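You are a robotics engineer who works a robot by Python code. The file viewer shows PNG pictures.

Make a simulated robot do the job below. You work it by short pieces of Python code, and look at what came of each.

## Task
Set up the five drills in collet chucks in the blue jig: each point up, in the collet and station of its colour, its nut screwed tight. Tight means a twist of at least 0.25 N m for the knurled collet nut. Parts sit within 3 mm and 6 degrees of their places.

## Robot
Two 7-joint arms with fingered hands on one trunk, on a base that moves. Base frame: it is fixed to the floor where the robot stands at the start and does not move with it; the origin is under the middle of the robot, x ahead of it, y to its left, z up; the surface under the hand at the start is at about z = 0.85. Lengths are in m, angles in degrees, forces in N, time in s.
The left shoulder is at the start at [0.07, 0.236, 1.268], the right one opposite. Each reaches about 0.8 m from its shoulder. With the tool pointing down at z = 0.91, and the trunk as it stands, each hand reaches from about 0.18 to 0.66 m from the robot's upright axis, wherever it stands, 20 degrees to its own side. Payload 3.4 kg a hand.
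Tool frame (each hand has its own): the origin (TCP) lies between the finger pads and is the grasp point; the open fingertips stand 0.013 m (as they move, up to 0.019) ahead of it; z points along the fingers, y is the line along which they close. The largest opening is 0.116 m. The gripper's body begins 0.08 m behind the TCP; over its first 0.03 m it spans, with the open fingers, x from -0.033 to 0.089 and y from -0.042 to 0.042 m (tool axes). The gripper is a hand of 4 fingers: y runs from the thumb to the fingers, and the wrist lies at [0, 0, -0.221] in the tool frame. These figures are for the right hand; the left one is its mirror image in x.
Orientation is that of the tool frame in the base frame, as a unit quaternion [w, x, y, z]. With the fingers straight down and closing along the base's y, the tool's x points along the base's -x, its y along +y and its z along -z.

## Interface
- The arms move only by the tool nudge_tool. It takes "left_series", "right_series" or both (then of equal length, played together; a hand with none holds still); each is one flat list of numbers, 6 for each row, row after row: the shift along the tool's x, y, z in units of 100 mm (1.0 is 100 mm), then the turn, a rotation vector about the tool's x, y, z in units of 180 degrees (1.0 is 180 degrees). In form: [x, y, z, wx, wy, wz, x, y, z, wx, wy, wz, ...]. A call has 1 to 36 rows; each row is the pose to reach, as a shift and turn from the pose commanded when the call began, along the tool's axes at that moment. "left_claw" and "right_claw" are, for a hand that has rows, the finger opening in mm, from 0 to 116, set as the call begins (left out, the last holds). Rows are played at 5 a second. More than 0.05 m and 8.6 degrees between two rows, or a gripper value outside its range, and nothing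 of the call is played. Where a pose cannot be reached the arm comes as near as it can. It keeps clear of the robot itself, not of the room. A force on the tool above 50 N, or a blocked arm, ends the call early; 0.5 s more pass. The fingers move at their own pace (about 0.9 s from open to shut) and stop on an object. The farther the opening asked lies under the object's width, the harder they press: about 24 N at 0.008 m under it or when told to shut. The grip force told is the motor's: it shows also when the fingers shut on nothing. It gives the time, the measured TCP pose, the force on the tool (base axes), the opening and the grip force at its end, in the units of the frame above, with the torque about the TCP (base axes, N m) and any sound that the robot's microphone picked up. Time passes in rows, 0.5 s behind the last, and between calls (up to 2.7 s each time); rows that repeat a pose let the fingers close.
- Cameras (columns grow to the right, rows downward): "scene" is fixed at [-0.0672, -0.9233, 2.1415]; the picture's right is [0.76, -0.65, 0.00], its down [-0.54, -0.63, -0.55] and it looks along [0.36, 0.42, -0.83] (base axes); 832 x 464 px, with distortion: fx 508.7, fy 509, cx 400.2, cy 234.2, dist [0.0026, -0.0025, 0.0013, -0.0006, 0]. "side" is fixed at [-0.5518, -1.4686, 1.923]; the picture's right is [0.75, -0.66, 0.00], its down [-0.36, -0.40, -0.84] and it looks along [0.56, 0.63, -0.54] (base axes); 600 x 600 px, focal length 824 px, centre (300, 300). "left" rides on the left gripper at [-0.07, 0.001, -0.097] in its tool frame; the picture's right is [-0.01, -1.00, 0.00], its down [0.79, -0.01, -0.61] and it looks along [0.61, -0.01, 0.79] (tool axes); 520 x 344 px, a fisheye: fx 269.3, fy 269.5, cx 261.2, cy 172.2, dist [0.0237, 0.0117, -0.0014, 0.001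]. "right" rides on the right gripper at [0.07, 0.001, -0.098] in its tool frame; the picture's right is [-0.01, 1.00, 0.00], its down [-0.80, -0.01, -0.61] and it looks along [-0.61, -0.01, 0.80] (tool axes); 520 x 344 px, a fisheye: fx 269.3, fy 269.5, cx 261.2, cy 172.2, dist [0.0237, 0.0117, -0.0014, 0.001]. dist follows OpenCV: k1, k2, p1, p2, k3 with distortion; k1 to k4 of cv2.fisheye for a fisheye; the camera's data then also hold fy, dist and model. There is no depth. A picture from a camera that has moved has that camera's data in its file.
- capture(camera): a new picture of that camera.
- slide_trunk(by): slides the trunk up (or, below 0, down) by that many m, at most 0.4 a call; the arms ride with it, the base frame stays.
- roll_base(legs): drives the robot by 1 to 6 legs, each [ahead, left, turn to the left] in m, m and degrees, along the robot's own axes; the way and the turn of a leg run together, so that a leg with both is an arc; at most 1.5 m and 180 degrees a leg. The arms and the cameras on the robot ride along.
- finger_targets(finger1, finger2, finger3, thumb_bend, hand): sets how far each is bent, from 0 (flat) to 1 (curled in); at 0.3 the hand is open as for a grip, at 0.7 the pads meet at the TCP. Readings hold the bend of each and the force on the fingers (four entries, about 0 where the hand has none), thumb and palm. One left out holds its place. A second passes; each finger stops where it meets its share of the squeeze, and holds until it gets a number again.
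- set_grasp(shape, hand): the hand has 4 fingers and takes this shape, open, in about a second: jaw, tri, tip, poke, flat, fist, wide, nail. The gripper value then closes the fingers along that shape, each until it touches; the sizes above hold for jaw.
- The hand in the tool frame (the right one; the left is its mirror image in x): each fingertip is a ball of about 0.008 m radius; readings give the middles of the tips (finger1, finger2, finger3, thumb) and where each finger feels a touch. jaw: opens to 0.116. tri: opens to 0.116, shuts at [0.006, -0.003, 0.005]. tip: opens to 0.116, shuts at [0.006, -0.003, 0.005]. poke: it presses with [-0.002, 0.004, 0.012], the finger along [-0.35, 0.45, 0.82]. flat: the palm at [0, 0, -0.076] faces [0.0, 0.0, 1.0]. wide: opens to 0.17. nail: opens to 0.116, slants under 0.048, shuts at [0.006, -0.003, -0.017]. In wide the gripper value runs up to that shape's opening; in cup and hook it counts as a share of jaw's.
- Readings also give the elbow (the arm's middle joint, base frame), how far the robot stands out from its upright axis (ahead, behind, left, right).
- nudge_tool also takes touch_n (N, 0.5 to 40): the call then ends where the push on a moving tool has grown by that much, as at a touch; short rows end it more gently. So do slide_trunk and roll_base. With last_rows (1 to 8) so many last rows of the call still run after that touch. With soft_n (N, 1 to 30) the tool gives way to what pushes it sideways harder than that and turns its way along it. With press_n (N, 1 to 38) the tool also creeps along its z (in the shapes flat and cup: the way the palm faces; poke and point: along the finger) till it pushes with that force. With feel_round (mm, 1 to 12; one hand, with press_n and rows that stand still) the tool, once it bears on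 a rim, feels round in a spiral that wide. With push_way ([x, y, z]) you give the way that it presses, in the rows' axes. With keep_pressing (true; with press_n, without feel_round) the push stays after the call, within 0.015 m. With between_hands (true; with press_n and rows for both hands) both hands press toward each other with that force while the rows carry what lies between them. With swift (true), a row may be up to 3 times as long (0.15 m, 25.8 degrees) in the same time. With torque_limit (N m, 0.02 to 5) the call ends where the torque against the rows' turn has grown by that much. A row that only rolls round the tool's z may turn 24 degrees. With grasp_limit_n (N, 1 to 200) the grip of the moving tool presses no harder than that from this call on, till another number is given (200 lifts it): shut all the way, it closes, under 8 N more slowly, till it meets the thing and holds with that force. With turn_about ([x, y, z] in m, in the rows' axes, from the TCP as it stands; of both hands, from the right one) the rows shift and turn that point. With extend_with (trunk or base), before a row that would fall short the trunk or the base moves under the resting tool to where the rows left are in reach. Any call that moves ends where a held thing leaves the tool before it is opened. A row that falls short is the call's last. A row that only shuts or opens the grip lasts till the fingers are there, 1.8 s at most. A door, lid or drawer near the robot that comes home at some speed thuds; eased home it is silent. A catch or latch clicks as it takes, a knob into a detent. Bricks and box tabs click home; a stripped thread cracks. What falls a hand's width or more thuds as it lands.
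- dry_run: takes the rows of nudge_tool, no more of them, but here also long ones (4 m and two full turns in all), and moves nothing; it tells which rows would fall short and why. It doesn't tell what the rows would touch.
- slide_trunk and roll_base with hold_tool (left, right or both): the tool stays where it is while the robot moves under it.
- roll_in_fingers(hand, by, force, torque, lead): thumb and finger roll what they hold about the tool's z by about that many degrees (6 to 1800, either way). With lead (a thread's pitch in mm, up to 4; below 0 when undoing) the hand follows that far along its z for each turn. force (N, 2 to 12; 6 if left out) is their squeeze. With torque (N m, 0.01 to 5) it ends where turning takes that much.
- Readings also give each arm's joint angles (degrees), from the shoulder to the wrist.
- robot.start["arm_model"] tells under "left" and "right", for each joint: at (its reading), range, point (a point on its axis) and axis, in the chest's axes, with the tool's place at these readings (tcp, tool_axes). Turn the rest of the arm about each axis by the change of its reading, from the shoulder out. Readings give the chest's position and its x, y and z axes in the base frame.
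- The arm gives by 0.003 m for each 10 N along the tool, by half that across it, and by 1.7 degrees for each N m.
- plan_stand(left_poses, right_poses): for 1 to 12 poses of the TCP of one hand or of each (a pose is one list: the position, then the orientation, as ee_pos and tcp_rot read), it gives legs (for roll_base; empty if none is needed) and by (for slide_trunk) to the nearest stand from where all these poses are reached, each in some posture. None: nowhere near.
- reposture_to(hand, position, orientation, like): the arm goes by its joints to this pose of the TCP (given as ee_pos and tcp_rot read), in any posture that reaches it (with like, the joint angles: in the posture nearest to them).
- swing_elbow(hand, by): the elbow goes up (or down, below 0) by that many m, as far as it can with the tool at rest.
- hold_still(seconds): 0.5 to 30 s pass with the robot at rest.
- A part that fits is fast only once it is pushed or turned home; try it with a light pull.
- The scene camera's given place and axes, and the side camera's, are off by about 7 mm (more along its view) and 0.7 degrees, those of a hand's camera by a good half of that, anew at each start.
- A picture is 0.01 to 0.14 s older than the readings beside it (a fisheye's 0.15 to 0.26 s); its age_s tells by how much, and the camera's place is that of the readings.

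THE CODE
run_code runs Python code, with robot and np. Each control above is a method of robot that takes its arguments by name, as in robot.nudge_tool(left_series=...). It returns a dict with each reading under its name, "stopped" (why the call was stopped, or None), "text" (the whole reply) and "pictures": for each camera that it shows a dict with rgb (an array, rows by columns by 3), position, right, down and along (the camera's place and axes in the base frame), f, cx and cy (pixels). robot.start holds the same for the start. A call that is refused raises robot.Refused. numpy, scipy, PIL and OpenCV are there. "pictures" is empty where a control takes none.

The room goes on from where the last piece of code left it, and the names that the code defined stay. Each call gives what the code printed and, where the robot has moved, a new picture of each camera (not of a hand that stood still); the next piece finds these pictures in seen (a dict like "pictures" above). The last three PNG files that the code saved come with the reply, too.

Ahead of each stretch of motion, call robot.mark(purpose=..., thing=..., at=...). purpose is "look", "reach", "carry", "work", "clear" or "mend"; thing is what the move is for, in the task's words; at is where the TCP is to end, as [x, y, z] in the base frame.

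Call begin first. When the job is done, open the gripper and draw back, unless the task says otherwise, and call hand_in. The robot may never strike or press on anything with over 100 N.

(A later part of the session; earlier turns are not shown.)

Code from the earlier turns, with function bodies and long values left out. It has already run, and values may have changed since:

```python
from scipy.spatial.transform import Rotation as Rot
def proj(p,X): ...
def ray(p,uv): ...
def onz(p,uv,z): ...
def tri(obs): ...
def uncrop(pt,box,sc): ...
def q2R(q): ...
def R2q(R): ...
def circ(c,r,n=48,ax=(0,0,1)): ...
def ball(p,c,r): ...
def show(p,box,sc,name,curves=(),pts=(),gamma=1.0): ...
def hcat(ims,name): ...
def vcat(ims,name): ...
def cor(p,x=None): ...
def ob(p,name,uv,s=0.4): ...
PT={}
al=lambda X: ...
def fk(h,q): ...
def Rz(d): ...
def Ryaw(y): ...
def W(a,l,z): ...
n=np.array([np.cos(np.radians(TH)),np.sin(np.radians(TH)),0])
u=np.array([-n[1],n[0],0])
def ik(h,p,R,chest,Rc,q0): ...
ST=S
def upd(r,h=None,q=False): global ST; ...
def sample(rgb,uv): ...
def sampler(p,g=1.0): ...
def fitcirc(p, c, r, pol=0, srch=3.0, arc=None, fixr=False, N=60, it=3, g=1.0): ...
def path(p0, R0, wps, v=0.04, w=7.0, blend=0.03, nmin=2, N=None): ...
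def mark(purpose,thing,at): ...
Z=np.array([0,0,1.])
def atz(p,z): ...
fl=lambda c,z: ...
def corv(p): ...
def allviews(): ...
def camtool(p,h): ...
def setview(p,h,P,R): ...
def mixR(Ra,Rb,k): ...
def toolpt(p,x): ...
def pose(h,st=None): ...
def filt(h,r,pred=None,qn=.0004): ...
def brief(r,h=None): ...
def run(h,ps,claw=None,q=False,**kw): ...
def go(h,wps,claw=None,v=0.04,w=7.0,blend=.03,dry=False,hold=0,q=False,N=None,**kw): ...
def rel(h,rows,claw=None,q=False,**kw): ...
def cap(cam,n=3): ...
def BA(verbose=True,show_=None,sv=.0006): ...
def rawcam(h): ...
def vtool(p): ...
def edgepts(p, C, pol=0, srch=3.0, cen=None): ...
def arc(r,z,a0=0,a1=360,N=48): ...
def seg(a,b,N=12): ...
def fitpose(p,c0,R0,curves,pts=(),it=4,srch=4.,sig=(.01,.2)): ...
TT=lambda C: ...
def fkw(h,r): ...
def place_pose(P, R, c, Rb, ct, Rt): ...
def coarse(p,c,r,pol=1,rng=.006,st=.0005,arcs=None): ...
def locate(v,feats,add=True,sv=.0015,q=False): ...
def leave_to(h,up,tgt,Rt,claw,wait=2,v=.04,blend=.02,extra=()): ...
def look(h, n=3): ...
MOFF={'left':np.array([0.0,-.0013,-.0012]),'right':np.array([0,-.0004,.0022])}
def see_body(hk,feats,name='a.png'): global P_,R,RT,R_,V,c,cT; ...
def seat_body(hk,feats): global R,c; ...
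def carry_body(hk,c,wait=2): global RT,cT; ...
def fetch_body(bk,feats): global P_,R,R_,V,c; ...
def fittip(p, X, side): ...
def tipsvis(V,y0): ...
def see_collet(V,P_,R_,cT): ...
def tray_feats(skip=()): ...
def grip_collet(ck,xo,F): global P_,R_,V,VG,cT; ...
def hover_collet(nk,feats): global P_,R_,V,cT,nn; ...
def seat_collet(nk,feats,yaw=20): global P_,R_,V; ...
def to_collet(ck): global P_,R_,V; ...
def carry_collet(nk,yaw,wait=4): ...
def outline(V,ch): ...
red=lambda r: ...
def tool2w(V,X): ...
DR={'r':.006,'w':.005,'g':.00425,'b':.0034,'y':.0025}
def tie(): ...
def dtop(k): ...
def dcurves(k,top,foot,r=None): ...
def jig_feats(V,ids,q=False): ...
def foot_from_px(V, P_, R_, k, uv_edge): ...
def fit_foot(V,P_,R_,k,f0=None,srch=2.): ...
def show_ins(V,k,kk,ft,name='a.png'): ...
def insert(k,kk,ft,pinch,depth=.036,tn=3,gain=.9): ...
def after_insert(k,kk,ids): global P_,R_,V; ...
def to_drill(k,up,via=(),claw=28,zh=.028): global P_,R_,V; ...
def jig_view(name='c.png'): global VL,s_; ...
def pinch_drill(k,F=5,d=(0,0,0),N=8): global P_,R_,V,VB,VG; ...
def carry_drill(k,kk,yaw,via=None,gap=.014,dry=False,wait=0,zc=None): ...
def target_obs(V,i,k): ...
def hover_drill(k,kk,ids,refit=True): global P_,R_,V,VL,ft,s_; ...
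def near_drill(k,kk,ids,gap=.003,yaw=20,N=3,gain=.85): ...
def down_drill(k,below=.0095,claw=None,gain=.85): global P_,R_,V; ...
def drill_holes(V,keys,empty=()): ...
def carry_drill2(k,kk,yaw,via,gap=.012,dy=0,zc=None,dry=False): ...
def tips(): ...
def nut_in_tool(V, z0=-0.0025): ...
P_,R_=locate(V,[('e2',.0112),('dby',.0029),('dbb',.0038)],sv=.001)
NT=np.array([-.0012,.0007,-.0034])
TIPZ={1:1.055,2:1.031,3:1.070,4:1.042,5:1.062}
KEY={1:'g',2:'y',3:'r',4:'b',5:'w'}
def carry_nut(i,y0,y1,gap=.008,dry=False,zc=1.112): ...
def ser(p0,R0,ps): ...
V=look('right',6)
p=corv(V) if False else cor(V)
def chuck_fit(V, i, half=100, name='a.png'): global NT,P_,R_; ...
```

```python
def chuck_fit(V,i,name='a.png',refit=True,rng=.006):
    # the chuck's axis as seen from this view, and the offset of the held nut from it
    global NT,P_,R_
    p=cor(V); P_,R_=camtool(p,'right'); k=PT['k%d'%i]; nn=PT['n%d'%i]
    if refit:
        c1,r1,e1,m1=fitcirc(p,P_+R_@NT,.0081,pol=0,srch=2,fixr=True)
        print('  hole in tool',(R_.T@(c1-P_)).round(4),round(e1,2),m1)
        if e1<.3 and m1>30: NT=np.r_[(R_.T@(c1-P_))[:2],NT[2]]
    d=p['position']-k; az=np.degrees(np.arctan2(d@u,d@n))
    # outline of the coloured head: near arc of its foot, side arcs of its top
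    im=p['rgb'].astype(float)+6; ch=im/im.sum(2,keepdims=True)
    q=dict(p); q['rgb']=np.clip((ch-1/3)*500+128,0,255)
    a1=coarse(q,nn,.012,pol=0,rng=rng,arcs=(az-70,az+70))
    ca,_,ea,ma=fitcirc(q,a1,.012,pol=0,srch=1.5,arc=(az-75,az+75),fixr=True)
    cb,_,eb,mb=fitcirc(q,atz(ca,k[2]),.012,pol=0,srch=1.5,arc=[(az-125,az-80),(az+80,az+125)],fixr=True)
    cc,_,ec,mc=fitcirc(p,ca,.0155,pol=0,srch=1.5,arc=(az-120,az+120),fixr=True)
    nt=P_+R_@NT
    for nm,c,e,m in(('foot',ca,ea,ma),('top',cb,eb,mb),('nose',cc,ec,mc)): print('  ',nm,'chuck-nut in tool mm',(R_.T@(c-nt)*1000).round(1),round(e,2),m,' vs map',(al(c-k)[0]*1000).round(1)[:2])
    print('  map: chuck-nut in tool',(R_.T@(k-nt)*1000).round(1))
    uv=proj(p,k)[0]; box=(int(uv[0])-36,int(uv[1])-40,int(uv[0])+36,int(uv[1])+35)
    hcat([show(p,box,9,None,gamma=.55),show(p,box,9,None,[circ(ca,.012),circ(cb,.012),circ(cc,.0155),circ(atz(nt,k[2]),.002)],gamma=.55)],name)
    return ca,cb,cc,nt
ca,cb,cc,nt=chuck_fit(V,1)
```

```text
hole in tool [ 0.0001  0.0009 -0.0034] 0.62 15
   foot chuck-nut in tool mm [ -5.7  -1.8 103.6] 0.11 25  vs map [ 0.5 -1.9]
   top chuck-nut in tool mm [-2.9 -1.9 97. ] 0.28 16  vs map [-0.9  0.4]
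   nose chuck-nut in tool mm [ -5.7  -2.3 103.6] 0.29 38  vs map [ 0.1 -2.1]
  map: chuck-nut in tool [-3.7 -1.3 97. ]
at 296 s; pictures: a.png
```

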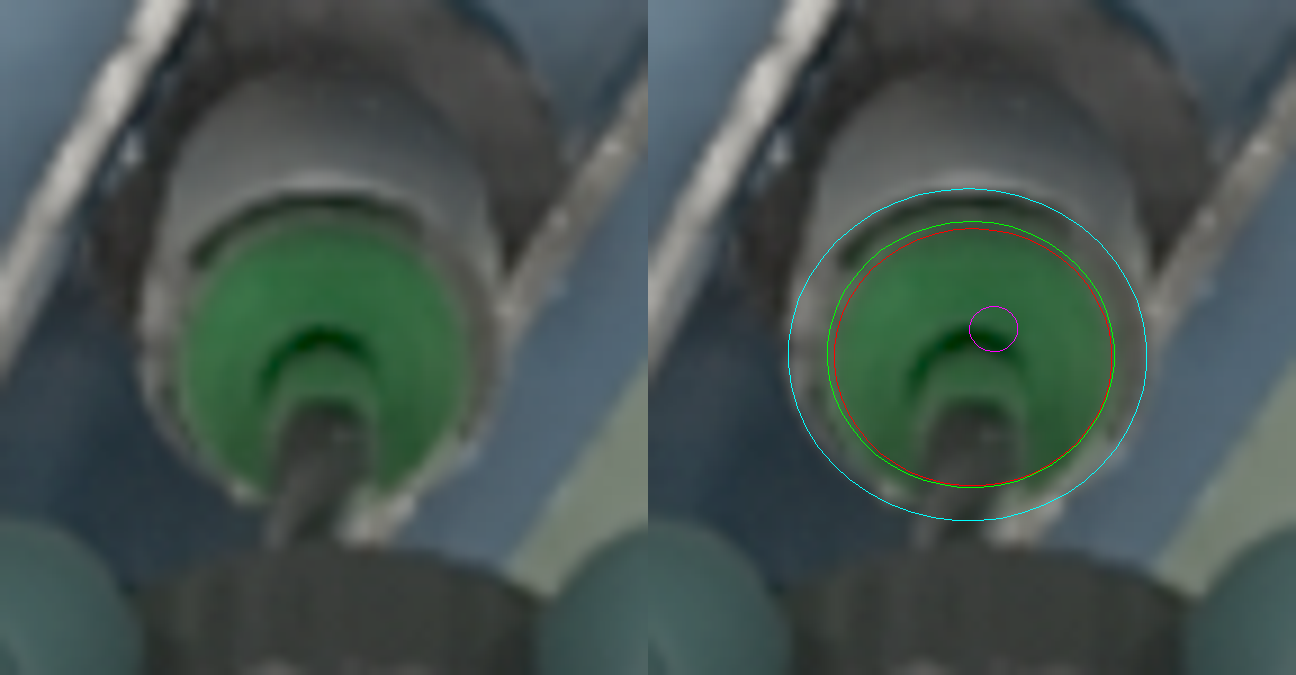

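```python
def chuck_fit(V,i,name='a.png',refit=True,rng=.004):
    global NT,P_,R_
    p=cor(V); P_,R_=camtool(V,'right'); k=PT['k%d'%i]; nn=PT['n%d'%i]; rd=DR[KEY[i]]
    d=p['position']-k; az=np.degrees(np.arctan2(d@u,d@n))
    if refit:
        c1,r1,e1,m1=fitcirc(p,P_+R_@NT,.0081,pol=0,srch=2,fixr=True,arc=(az-95,az+95))
        print('  hole in tool',(R_.T@(c1-P_)).round(4),round(e1,2),m1)
        if e1<.3 and m1>22: NT=np.r_[(R_.T@(c1-P_))[:2],NT[2]]
    im=p['rgb'].astype(float)+6; ch=im/im.sum(2,keepdims=True)
    q=dict(p); q['rgb']=np.clip((ch-1/3)*500+128,0,255)
    a1=coarse(p,nn,.0125,rng=rng,arcs=(az-60,az+60))
    ca,_,ea,ma=fitcirc(p,a1,.0125,pol=1,srch=1.5,arc=(az-80,az+80),fixr=True)
    cb,_,eb,mb=fitcirc(q if i!=5 else p,atz(ca,k[2]),.012,pol=0,srch=1.5,arc=[(az-135,az-70),(az+70,az+135)],fixr=True)
    cc,_,ec,mc=fitcirc(p,atz(ca,k[2]),rd+.0005,pol=1,srch=1.5,arc=(az-90,az+90),fixr=True)
    nt=P_+R_@NT
    for nm,c,e,m in(('rim ',ca,ea,ma),('head',cb,eb,mb),('bore',cc,ec,mc)): print('  ',nm,'chuck-nut in tool mm',(R_.T@(c-nt)*1000).round(1),round(e,2),m,' vs map',(al(c-k)[0]*1000).round(1)[:2])
    print('  map: chuck-nut in tool',(R_.T@(k-nt)*1000).round(1))
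    uv=proj(p,k)[0]; box=(int(uv[0])-36,int(uv[1])-40,int(uv[0])+36,int(uv[1])+35)
    hcat([show(p,box,9,None,gamma=.55),show(p,box,9,None,[circ(ca,.0125),circ(cb,.012),circ(cc,rd+.0005),circ(atz(nt,k[2]),.001)],gamma=.55)],name)
    return ca,cb,cc,nt
ca,cb,cc,nt=chuck_fit(V,1)
VL=cap('left',4); show(cor(VL),(180,215,320,344),7,'b.png',[np.array([PT['k1'],atz(PT['k1'],TIPZ[1])]),circ(nt-Z*.02,.021),circ(nt,.018)],gamma=.7)
```

```text
hole in tool [-0.0011  0.0007 -0.0034] 0.21 30
   rim  chuck-nut in tool mm [  0.9  -2.2 105.5] 0.21 21  vs map [-1.8  0.3]
   head chuck-nut in tool mm [ 0.1 -1.5 98.9] 0.33 22  vs map [-0.8 -0. ]
   bore chuck-nut in tool mm [-1.3 -1.4 98.9] 0.1 30  vs map [ 0.  -1.2]
  map: chuck-nut in tool [-0.3 -0.8 98.9]
at 296 s; pictures: a.png, b.png
```

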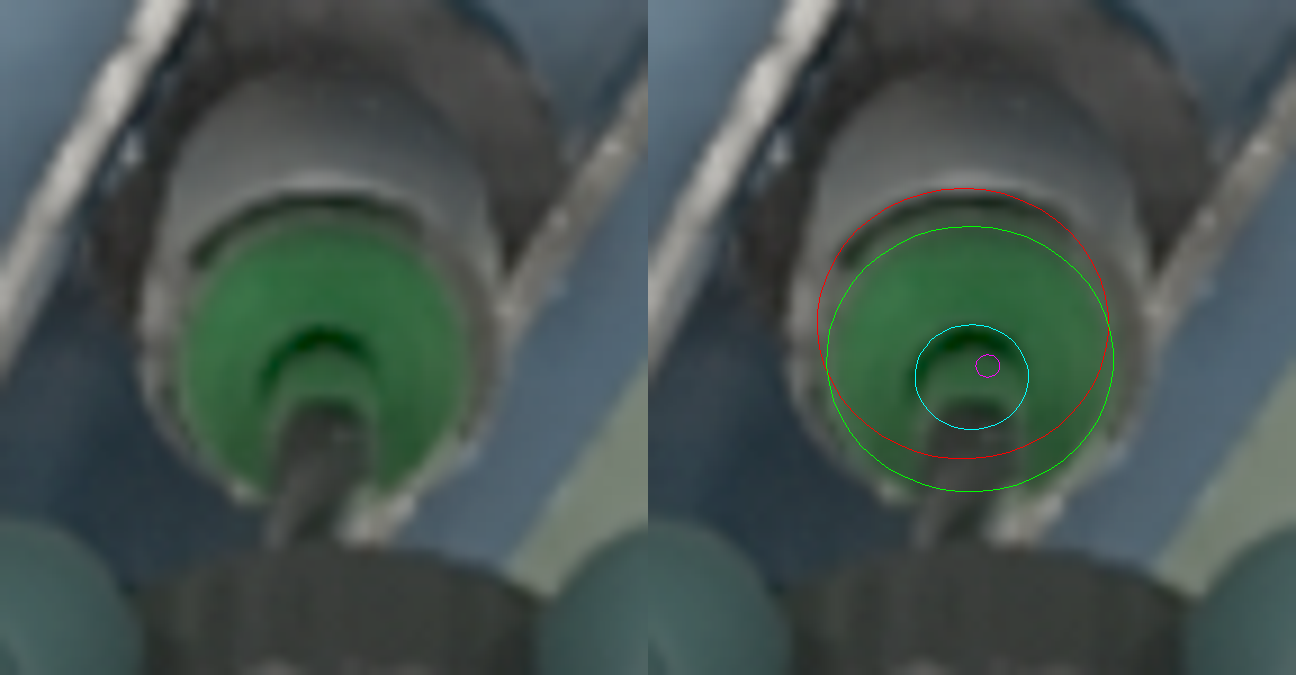

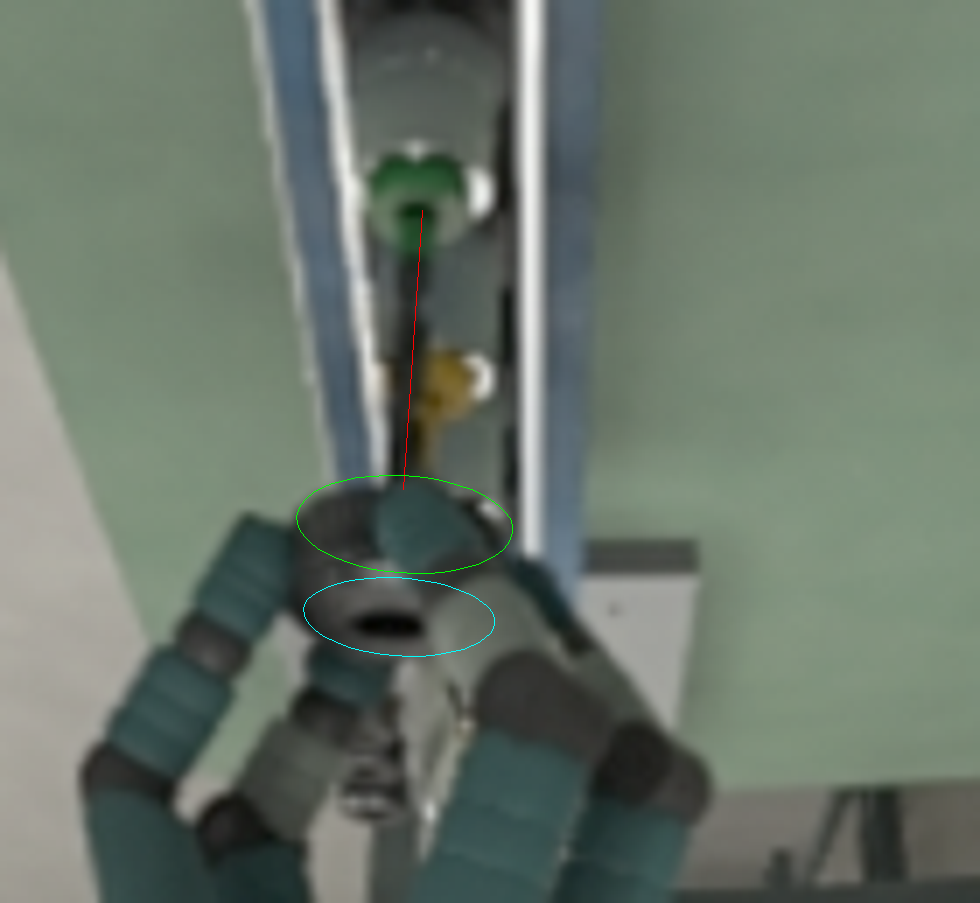

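```python
def nut_down(dxy,z,N=5,gain=.9,**kw):
    p0,R0=pose('right'); d=atz(R0@np.r_[np.array(dxy)*.001,0],0)*gain
    yaw=np.degrees(np.arctan2(-R0[:,0]@u,-R0[:,0]@n)); Rt=Ryaw(yaw)
    h=p0[2]-z; m=np.minimum(np.minimum(np.arange(N)+1,N-np.arange(N))/2.,1); s=np.cumsum(m)/m.sum()
    return run('right',[(p0+d*min(1,(j+1)/2)-Z*h*s[j],Rt) for j in range(N)],**kw)
nut_down((-.3,-1.6),1.036)
V=look('right',6); ca,cb,cc,nt=chuck_fit(V,1); tips()
```

```text
t=298.0 stop=None
 right est=[0.5493 0.0965 1.0357] read=[0.5486 0.0963 1.0352] yaw=-59.9 tilt=0.1,0.0 F(alz)=[-0.5 -0.6 -1.3] T=[-0.01 -0.    0.01] w=0.0197 g=14.5 q=[86, -13, -88, 69, -95, 91, -128]
  hole in tool [-0.0009  0.0005 -0.0034] 0.21 32
   rim  chuck-nut in tool mm [ 1.3  1.7 62. ] 0.16 16  vs map [-0.9  0.9]
   head chuck-nut in tool mm [ 1.3  2.1 55.4] 0.34 18  vs map [-0.5  1.1]
   bore chuck-nut in tool mm [-0.5 -0.1 55.4] 0.22 21  vs map [-1.5 -1.5]
  map: chuck-nut in tool [ 0.1  2.  55.4]
  tips [[0.0186, 0.0177, 0.0046], [-0.0195, 0.0171, 0.004], [-0.0186, -0.0169, 0.0042], [0.0192, -0.0173, 0.0056]] 
  ff [14.1, 14.7, 13.8, 0.0, 14.0, 0.1] 
  touch [[0.0158, 0.0143, 0.0041], [-0.0156, 0.0138, 0.0045], [-0.0149, -0.0129, 0.0041], [0.016, -0.0133, 0.0048]]
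at 298 s; pictures: scene, right, side, a.png
```

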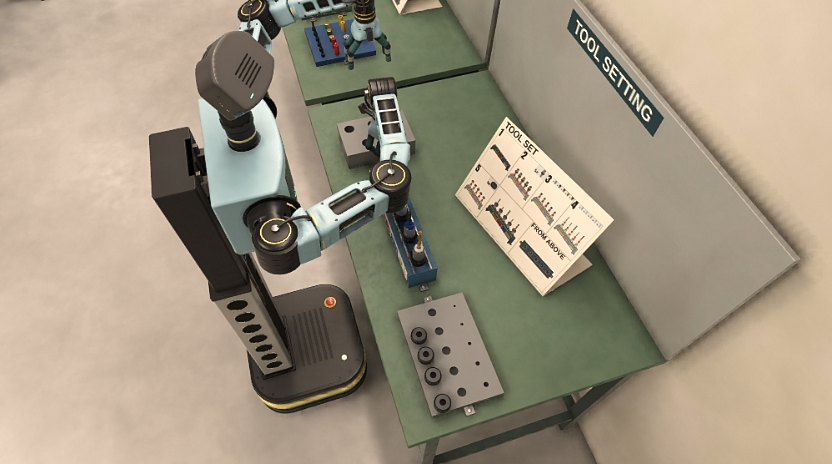

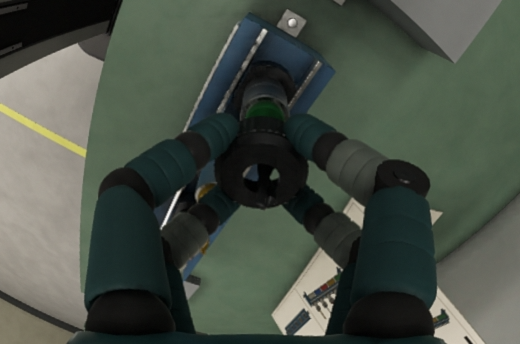

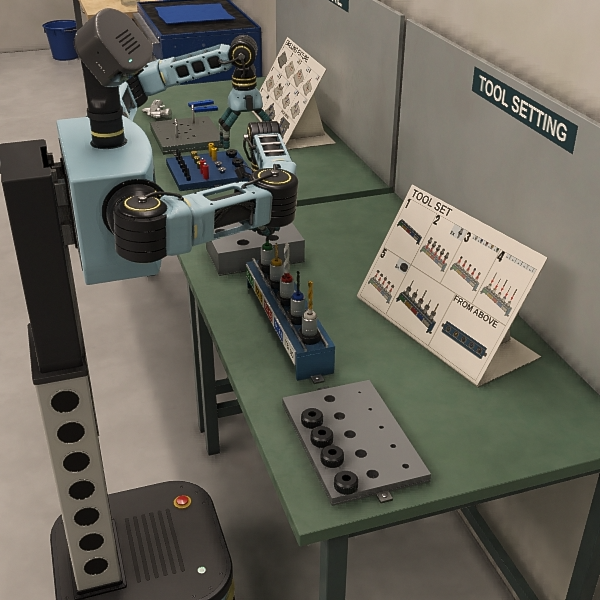

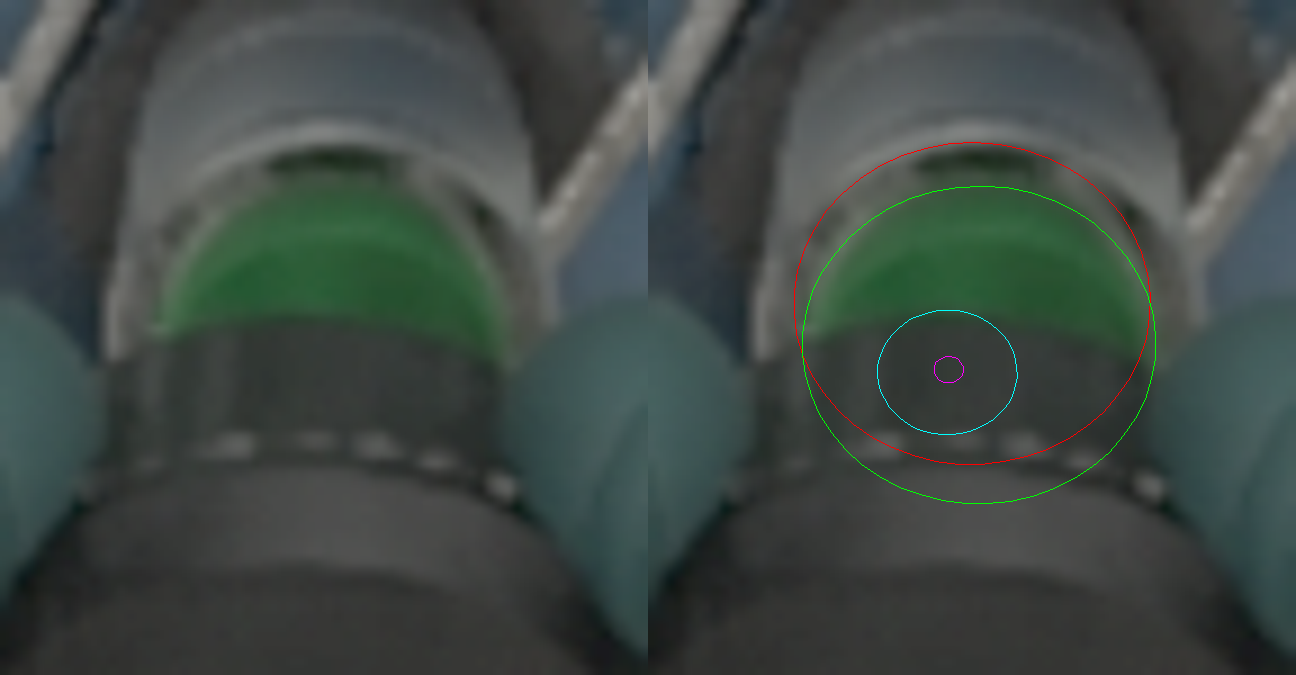

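```python
def nut_seat(dxy,z1=1.000,z2=.984,gain=.75,tn=3,**kw):
    p0,R0=pose('right'); d=atz(R0@np.r_[np.array(dxy)*.001,0],0)*gain
    zs=list(np.arange(p0[2]-.005,z1,-.005))+list(np.arange(z1,z2-1e-6,-.0025))
    r=run('right',[(atz(p0+d*min(1,(j+1)/2),z),R0) for j,z in enumerate(zs)],touch_n=tn,**kw); tips(); return r
mark('carry','nut for the green drill',atz(PT['k1'],.99))
r=nut_seat((-.8,1.9))
V=look('right',6); show(V,(170,60,350,260),5,'a.png',gamma=.55)
VL=cap('left',4); show(cor(VL),(180,205,320,334),7,'b.png',[circ(PT['n1'],.0155),circ(atz(PT['k1'],pose('right')[0][2]+.0034),.018)],gamma=.7)
```

```text
t=301.3 stop=stopped in row 14 (right hand): the force on the tool changed by as much as was asked; the commanded pose now lies on the row's line, as far along as the tool got
 right est=[0.5502 0.0955 0.9887] read=[0.5502 0.0955 0.9887] yaw=-60.0 tilt=0.2,0.1 F(alz)=[ 0.9 -0.1 -1.3] T=[0.07 0.03 0.  ] w=0.0199 g=13.6 q=[82, -14, -92, 67, -97, 86, -129]
 extra: {'stopped in row 14 (right hand)': "the force on the tool changed by as much as was asked; the commanded pose now lies on the row's line, as far along as the tool got"}
  tips [[0.0186, 0.0177, 0.0046], [-0.0195, 0.0171, 0.004], [-0.0186, -0.0169, 0.0042], [0.0184, -0.0159, 0.0041]] 
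  ff [15.1, 16.4, 13.8, 0.1, 15.1, 0.0] 
  touch [[0.0147, 0.0141, 0.0043], [-0.0149, 0.0141, 0.0032], [-0.0148, -0.0131, 0.0049], [0.0144, -0.0132, 0.0036]]
at 301 s; pictures: scene, right, side, a.png, b.png
```

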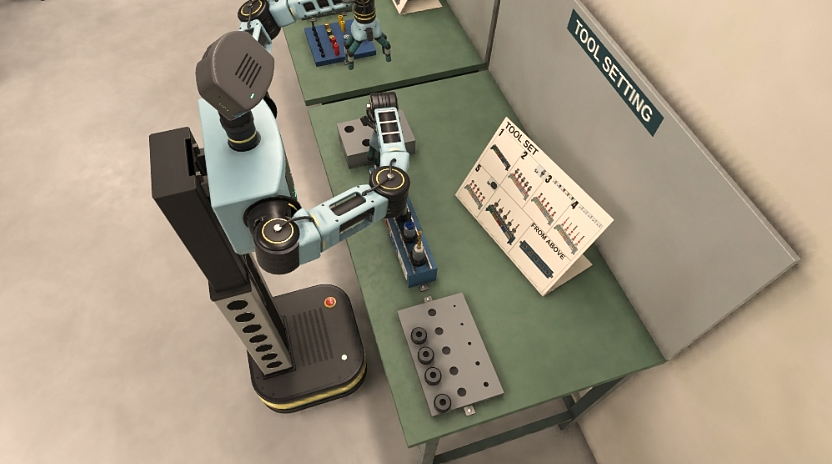

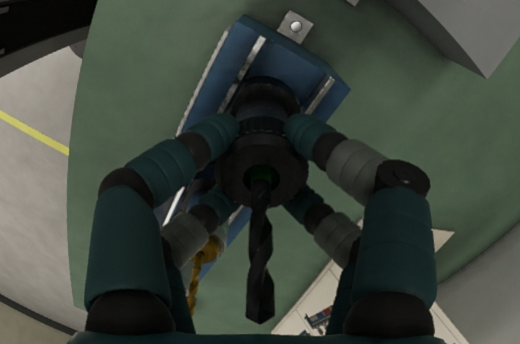

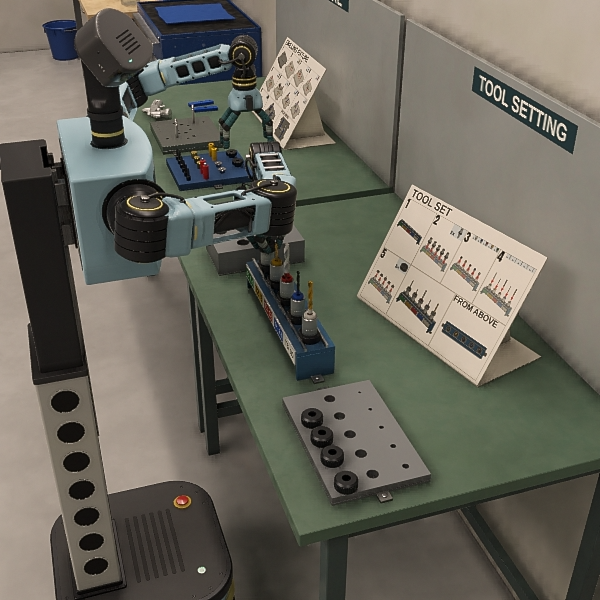

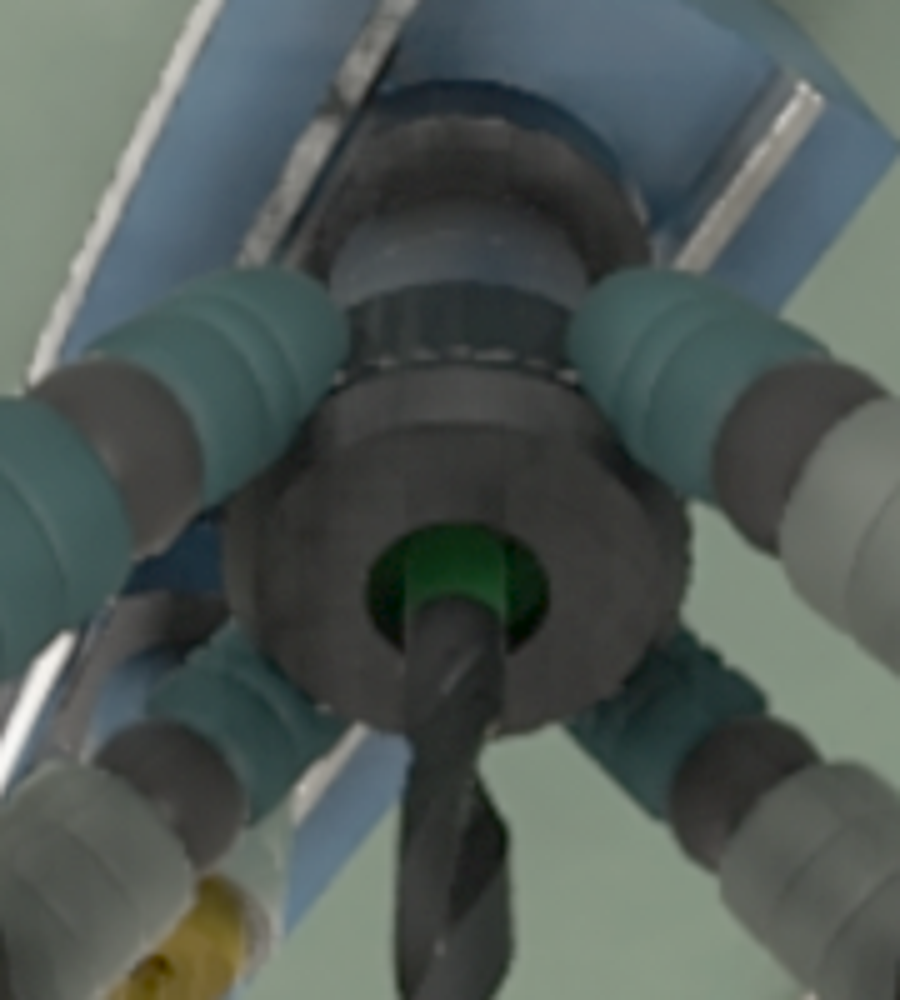

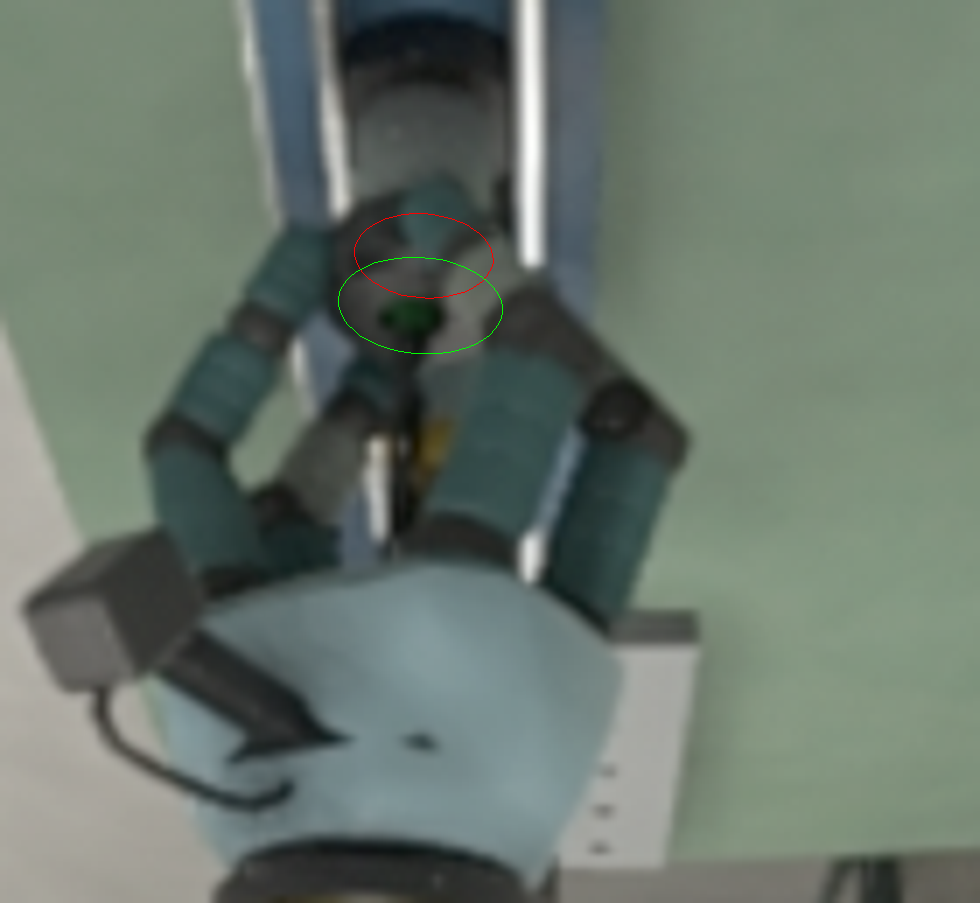

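```python
ROOM="right joints allow a turn about the tool's z of"
print(ST[ROOM])
def rolls(deg,step,first=None,dz=0):
    # eased pure rolls about the tool's z
    s=np.sign(deg); N=int(np.ceil(abs(deg)/step))+1; m=np.ones(N); m[0]=m[-1]=.5; a=np.cumsum(m)/m.sum()*deg
    return [float(x) for t in a for x in (0,0,dz*10*t/deg,0,0,t/180)]
def roll(deg,step=15,claw=None,dz=0,pre=0,**kw):
    a={'right_series':[0.]*6*pre+rolls(deg,step,dz=dz)}
    if claw is not None: a['right_claw']=claw
    y0=ST['right_joint angles'][6]; z0=ST['right_ee_pos'][2]
    r=robot.nudge_tool(**a,**kw); filt('right',r); upd(r,'right')
    print('  turned',round(r['right_joint angles'][6]-y0,1),'dz',round((r['right_ee_pos'][2]-z0)*1000,1),'room',r[ROOM],[l for l in r['text'].split('\n') if 'sound' in l or 'heard' in l or 'micro' in l]); tips(); return r
mark('work','screw the nut of the green drill tight',pose('right')[0])
VB=V
r=roll(285,15,press_n=4,torque_limit=.3)
print(r['text'])
V=look('right',6); hcat([show(v,(170,60,350,344),3.6,None,gamma=.55) for v in (VB,V)],'a.png')
```

```text
[310.0, -40.0]
t=305.9 stop=None
 right est=[0.5511 0.097  0.9874] read=[0.5511 0.097  0.9874] yaw=14.9 tilt=0.1,0.1 F(alz)=[3.6 0.7 2.3] T=[ 0.01 -0.03  0.06] w=0.0207 g=14.6 q=[74, -14, -84, 67, -108, 93, 155]
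  turned 283.6 dz -1.3 room [20.0, -320.0] []
  tips [[0.0188, 0.0168, 0.0044], [-0.0195, 0.0171, 0.004], [-0.0186, -0.0169, 0.0042], [0.0194, -0.0178, 0.0036]] 
  ff [15.5, 16.6, 16.8, 0.1, 14.5, 0.1] 
  touch [[0.0154, 0.0142, 0.0036], [-0.0155, 0.0144, 0.004], [-0.0147, -0.0138, 0.004], [0.0149, -0.0131, 0.0043]]
t: 305.9
left_ee_pos: [0.68, 0.1095, 1.1469]
left_tcp_rot: [0.0, -0.549, 0.836, -0.003]
left_force: [-0.8, 0.0, -0.3]
left_ft_torque: [0.02, 0.01, 0.01]
left_gripper_width: 0.1001
left_grasp_force: 0.0
left_shape: jaw
left_bend: [0.36, 0.36, 0.35, 0.35]
left_finger forces: [0.0, 0.1, 0.0, 0.0, 0.0, 0.0]
left_fingertips: [[-0.0191, 0.0587, 0.0031], [0.0189, 0.058, 0.0052], [0.0192, -0.0585, 0.0048], [-0.0193, -0.0586, 0.0051]]
left_joint angles: [94.5, 80.2, -77.6, 99.7, -86.5, 105.9, 20.4]
left_elbow: [0.4478, 0.2908, 1.283]
right_ee_pos: [0.5443, -0.1299, 0.9874]
right_tcp_rot: [-0.001, 0.074, 0.997, 0.001]
right_force: [3.6, -0.8, 2.3]
right_ft_torque: [0.0, -0.03, 0.06]
right_gripper_width: 0.0207
right_grasp_force: 14.6
right_shape: tip
right_bend: [0.64, 0.64, 0.64, 0.63]
right_finger forces: [15.5, 16.6, 16.8, 0.1, 14.5, 0.1]
right_fingertips: [[0.0188, 0.0168, 0.0044], [-0.0195, 0.0171, 0.004], [-0.0186, -0.0169, 0.0042], [0.0194, -0.0178, 0.0036]]
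right_touch: [[0.0154, 0.0142, 0.0036], [-0.0155, 0.0144, 0.004], [-0.0147, -0.0138, 0.004], [0.0149, -0.0131, 0.0043]]
right_joint angles: [73.9, -14.3, -83.6, 66.9, -108.4, 93.1, 154.7]
right_elbow: [0.3498, -0.3685, 1.2025]
right joints allow a turn about the tool's z of: [20.0, -320.0]
trunk travel left (down, up): [-0.778, 0.162]
robot x, y, heading: [0.1132, -0.1126, -23.6]
stands out: [0.501, 0.263, 0.564, 0.297]
chest position: [0.118, -0.111, 1.2706]
chest axes: [[0.9166, -0.3999, -0.0032], [0.3999, 0.9166, -0.0023], [0.0039, 0.0008, 1.0]]
at 306 s; pictures: scene, right, side, a.png
```

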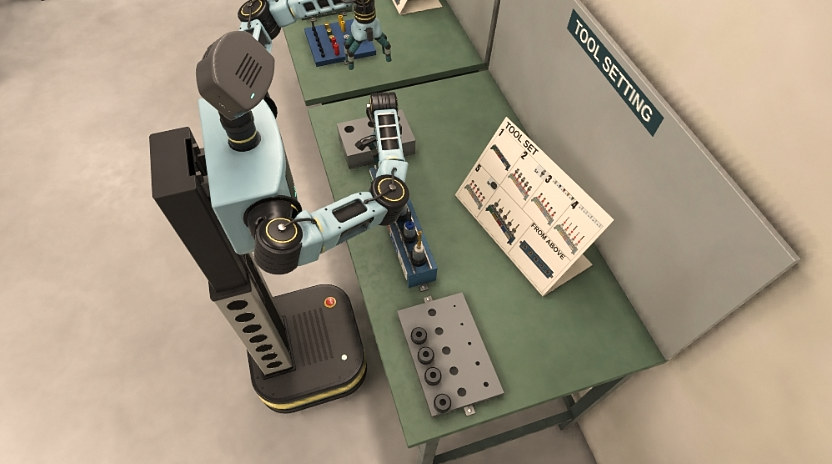

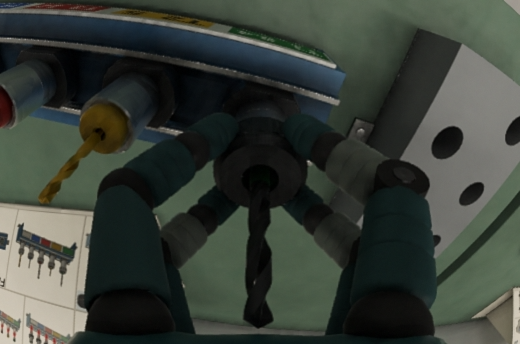

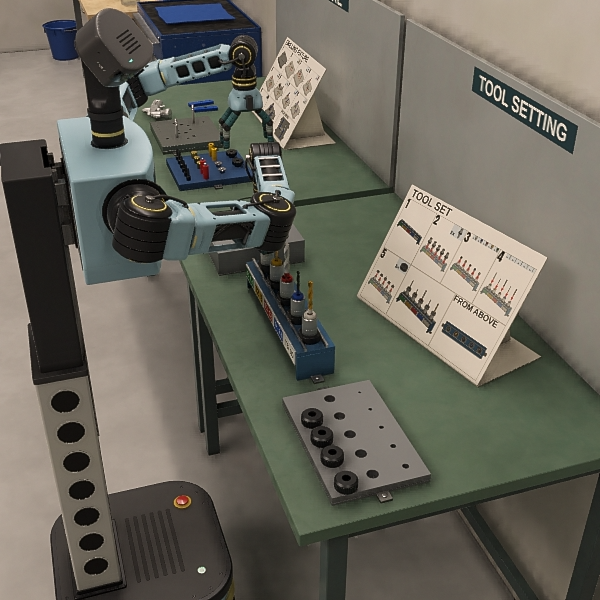

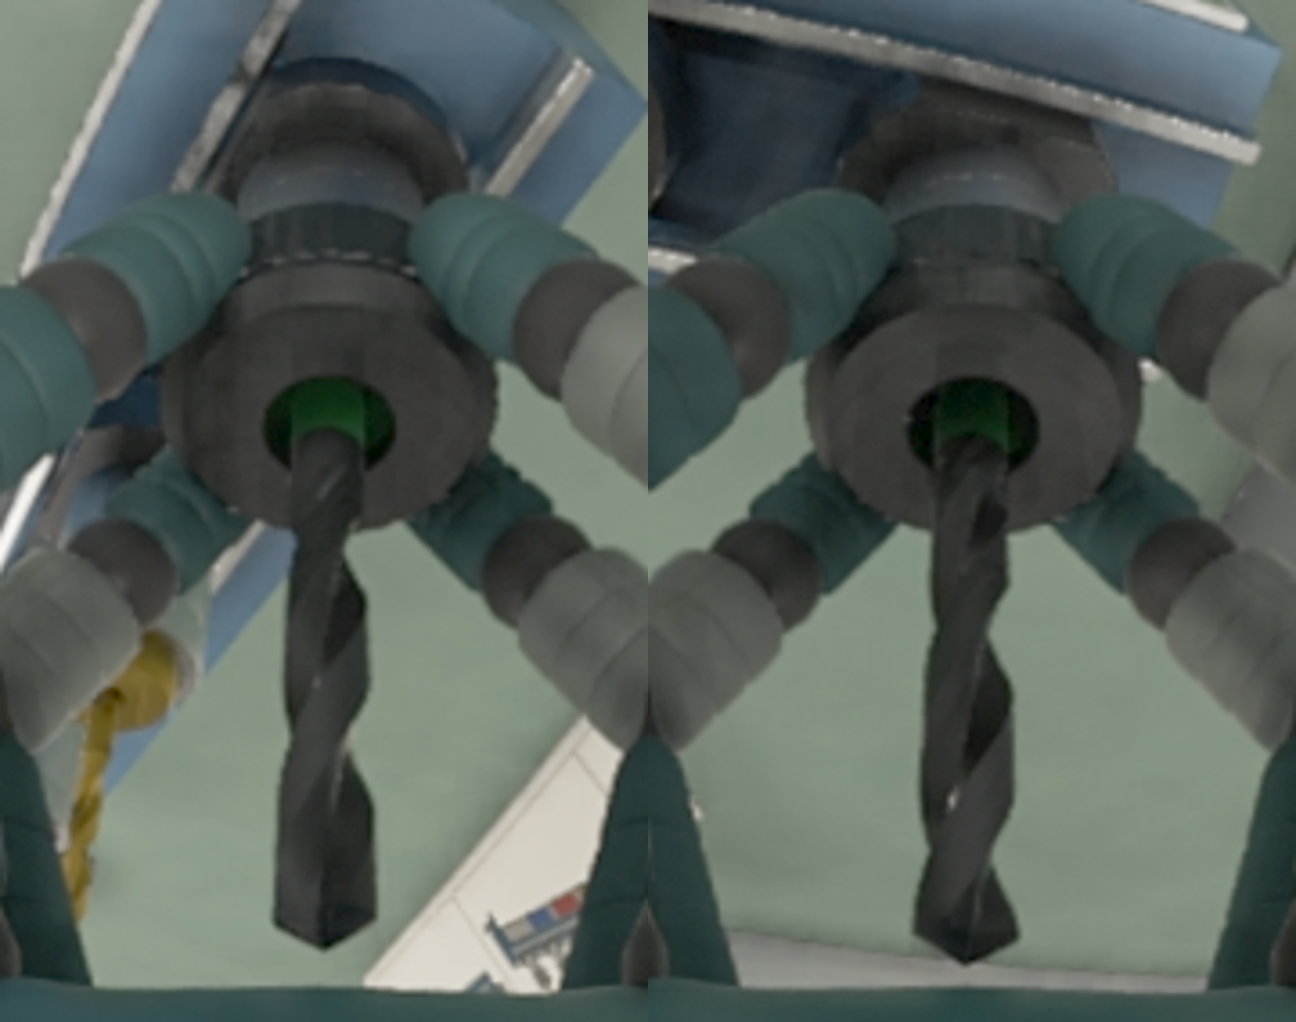

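```python
def rewind(deg,claw=33,dz=0):
    return roll(-deg,23.5,claw=claw,pre=1,dz=dz)
r=rewind(305)
r=roll(310,10,claw=0,pre=2,press_n=3,torque_limit=.15)
VB=V; V=look('right',6); hcat([show(v,(170,60,350,344),3.6,None,gamma=.55) for v in (VB,V)],'a.png')
```

```text
t=310.9 stop=None
 right est=[0.5488 0.0971 0.9855] read=[0.5488 0.0971 0.9855] yaw=-39.7 tilt=-0.1,-0.4 F(alz)=[ 0.8  0.7 -0.2] T=[0.03 0.03 0.  ] w=0.0329 g=0.0 q=[84, -14, -95, 67, -94, 85, -149]
  turned -303.4 dz -1.9 room [320.0, -20.0] []
  tips [[0.019, 0.0256, 0.0051], [-0.0183, 0.0241, 0.005], [-0.0193, -0.0237, 0.0044], [0.0192, -0.0246, 0.0049]] 
  ff [0.0, 0.1, 0.0, 0.1, 0.1, 0.0] 
  touch None
t=319.4 stop=None
 right est=[0.5495 0.0949 0.984 ] read=[0.5495 0.0949 0.984 ] yaw=10.1 tilt=-0.4,-0.1 F(alz)=[ 2.3 -3.   1.5] T=[-0.02 -0.03  0.02] w=0.0201 g=14.0 q=[79, -14, -90, 68, -101, 88, 161]
  turned 309.9 dz -1.5 room [10.0, -330.0] []
  tips [[0.0185, 0.0168, 0.0039], [-0.0197, 0.0202, 0.004], [-0.0189, -0.0188, 0.0045], [0.0193, -0.0141, 0.0032]] 
  ff [15.7, 12.6, 18.2, 0.1, 12.2, 0.1] 
  touch [[0.015, 0.0134, 0.0046], [-0.0154, 0.0166, 0.0042], [-0.0153, -0.0133, 0.0041], [0.0147, -0.011, 0.0038]]
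at 319 s; pictures: scene, right, side, a.png
```

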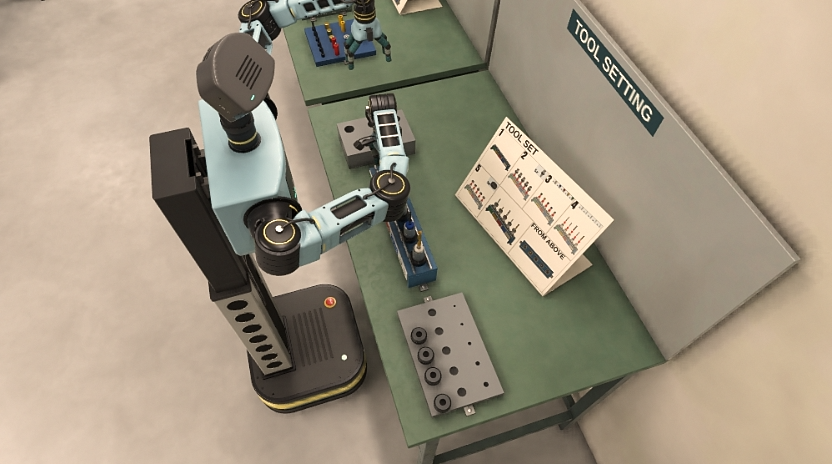

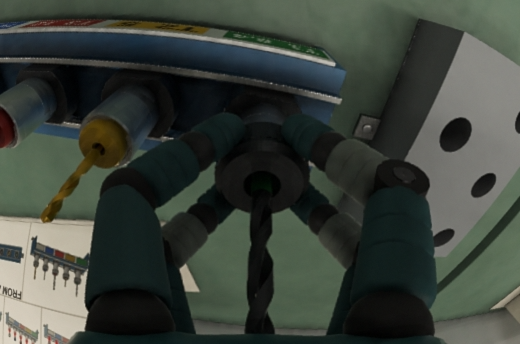

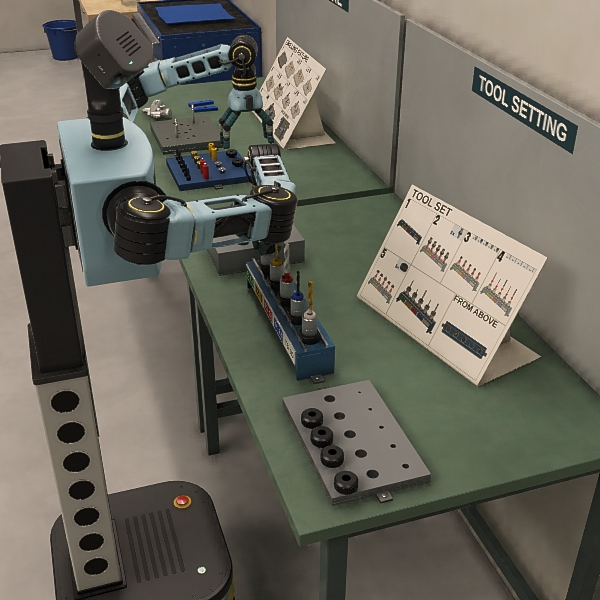

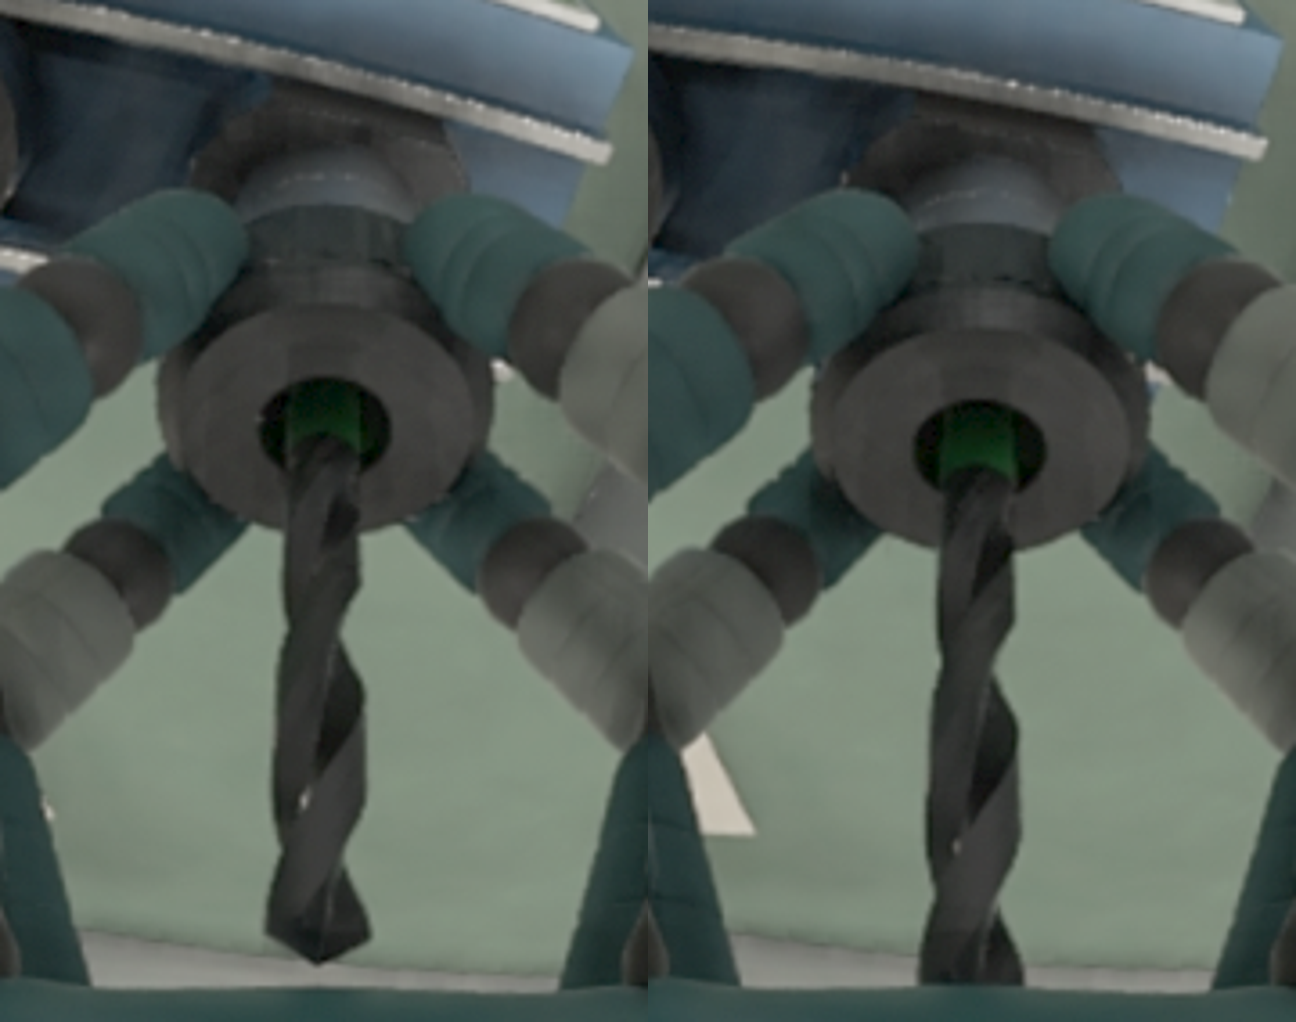

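```python
def rewind(deg,claw=33,up=0,d=(0,0)):
    sh=np.array([d[0]*10,d[1]*10,-up*10,0,0,0]); rows=np.array(rolls(-deg,23.5)).reshape(-1,6)+sh
    a=[float(x) for x in np.r_[[sh],rows].ravel()]
    r=robot.nudge_tool(right_series=a,right_claw=claw); filt('right',r); upd(r,'right'); print('  room',r[ROOM]); return r
r=rewind(310,up=.004)
V=look('right',4); p=cor(V); P_,R_=camtool(V,'right')
c=atz(PT['k1'],.9895); c1,r1,e1,m1=fitcirc(p,coarse(p,c,.018,pol=0,rng=.004),.018,pol=0,srch=2); print('nut top in tool',R_.T@(c1-P_),r1,e1,m1)
show(p,(170,60,350,344),3.6,'a.png',[circ(c1,r1)],gamma=.55)
```

```text
t=323.2 stop=None
 right est=[0.5491 0.0956 0.9868] read=[0.5491 0.0956 0.9868] yaw=-39.9 tilt=0.3,-0.3 F(alz)=[1.3 0.5 0.1] T=[-0.05  0.03  0.01] w=0.0336 g=0.1 q=[86, -14, -97, 67, -92, 84, -148]
  room [320.0, -20.0]
nut top in tool [-0.0033  0.0025 -0.002 ] 0.0184263084311139 0.19415613755920058 54
at 323 s; pictures: scene, right, side, a.png
```

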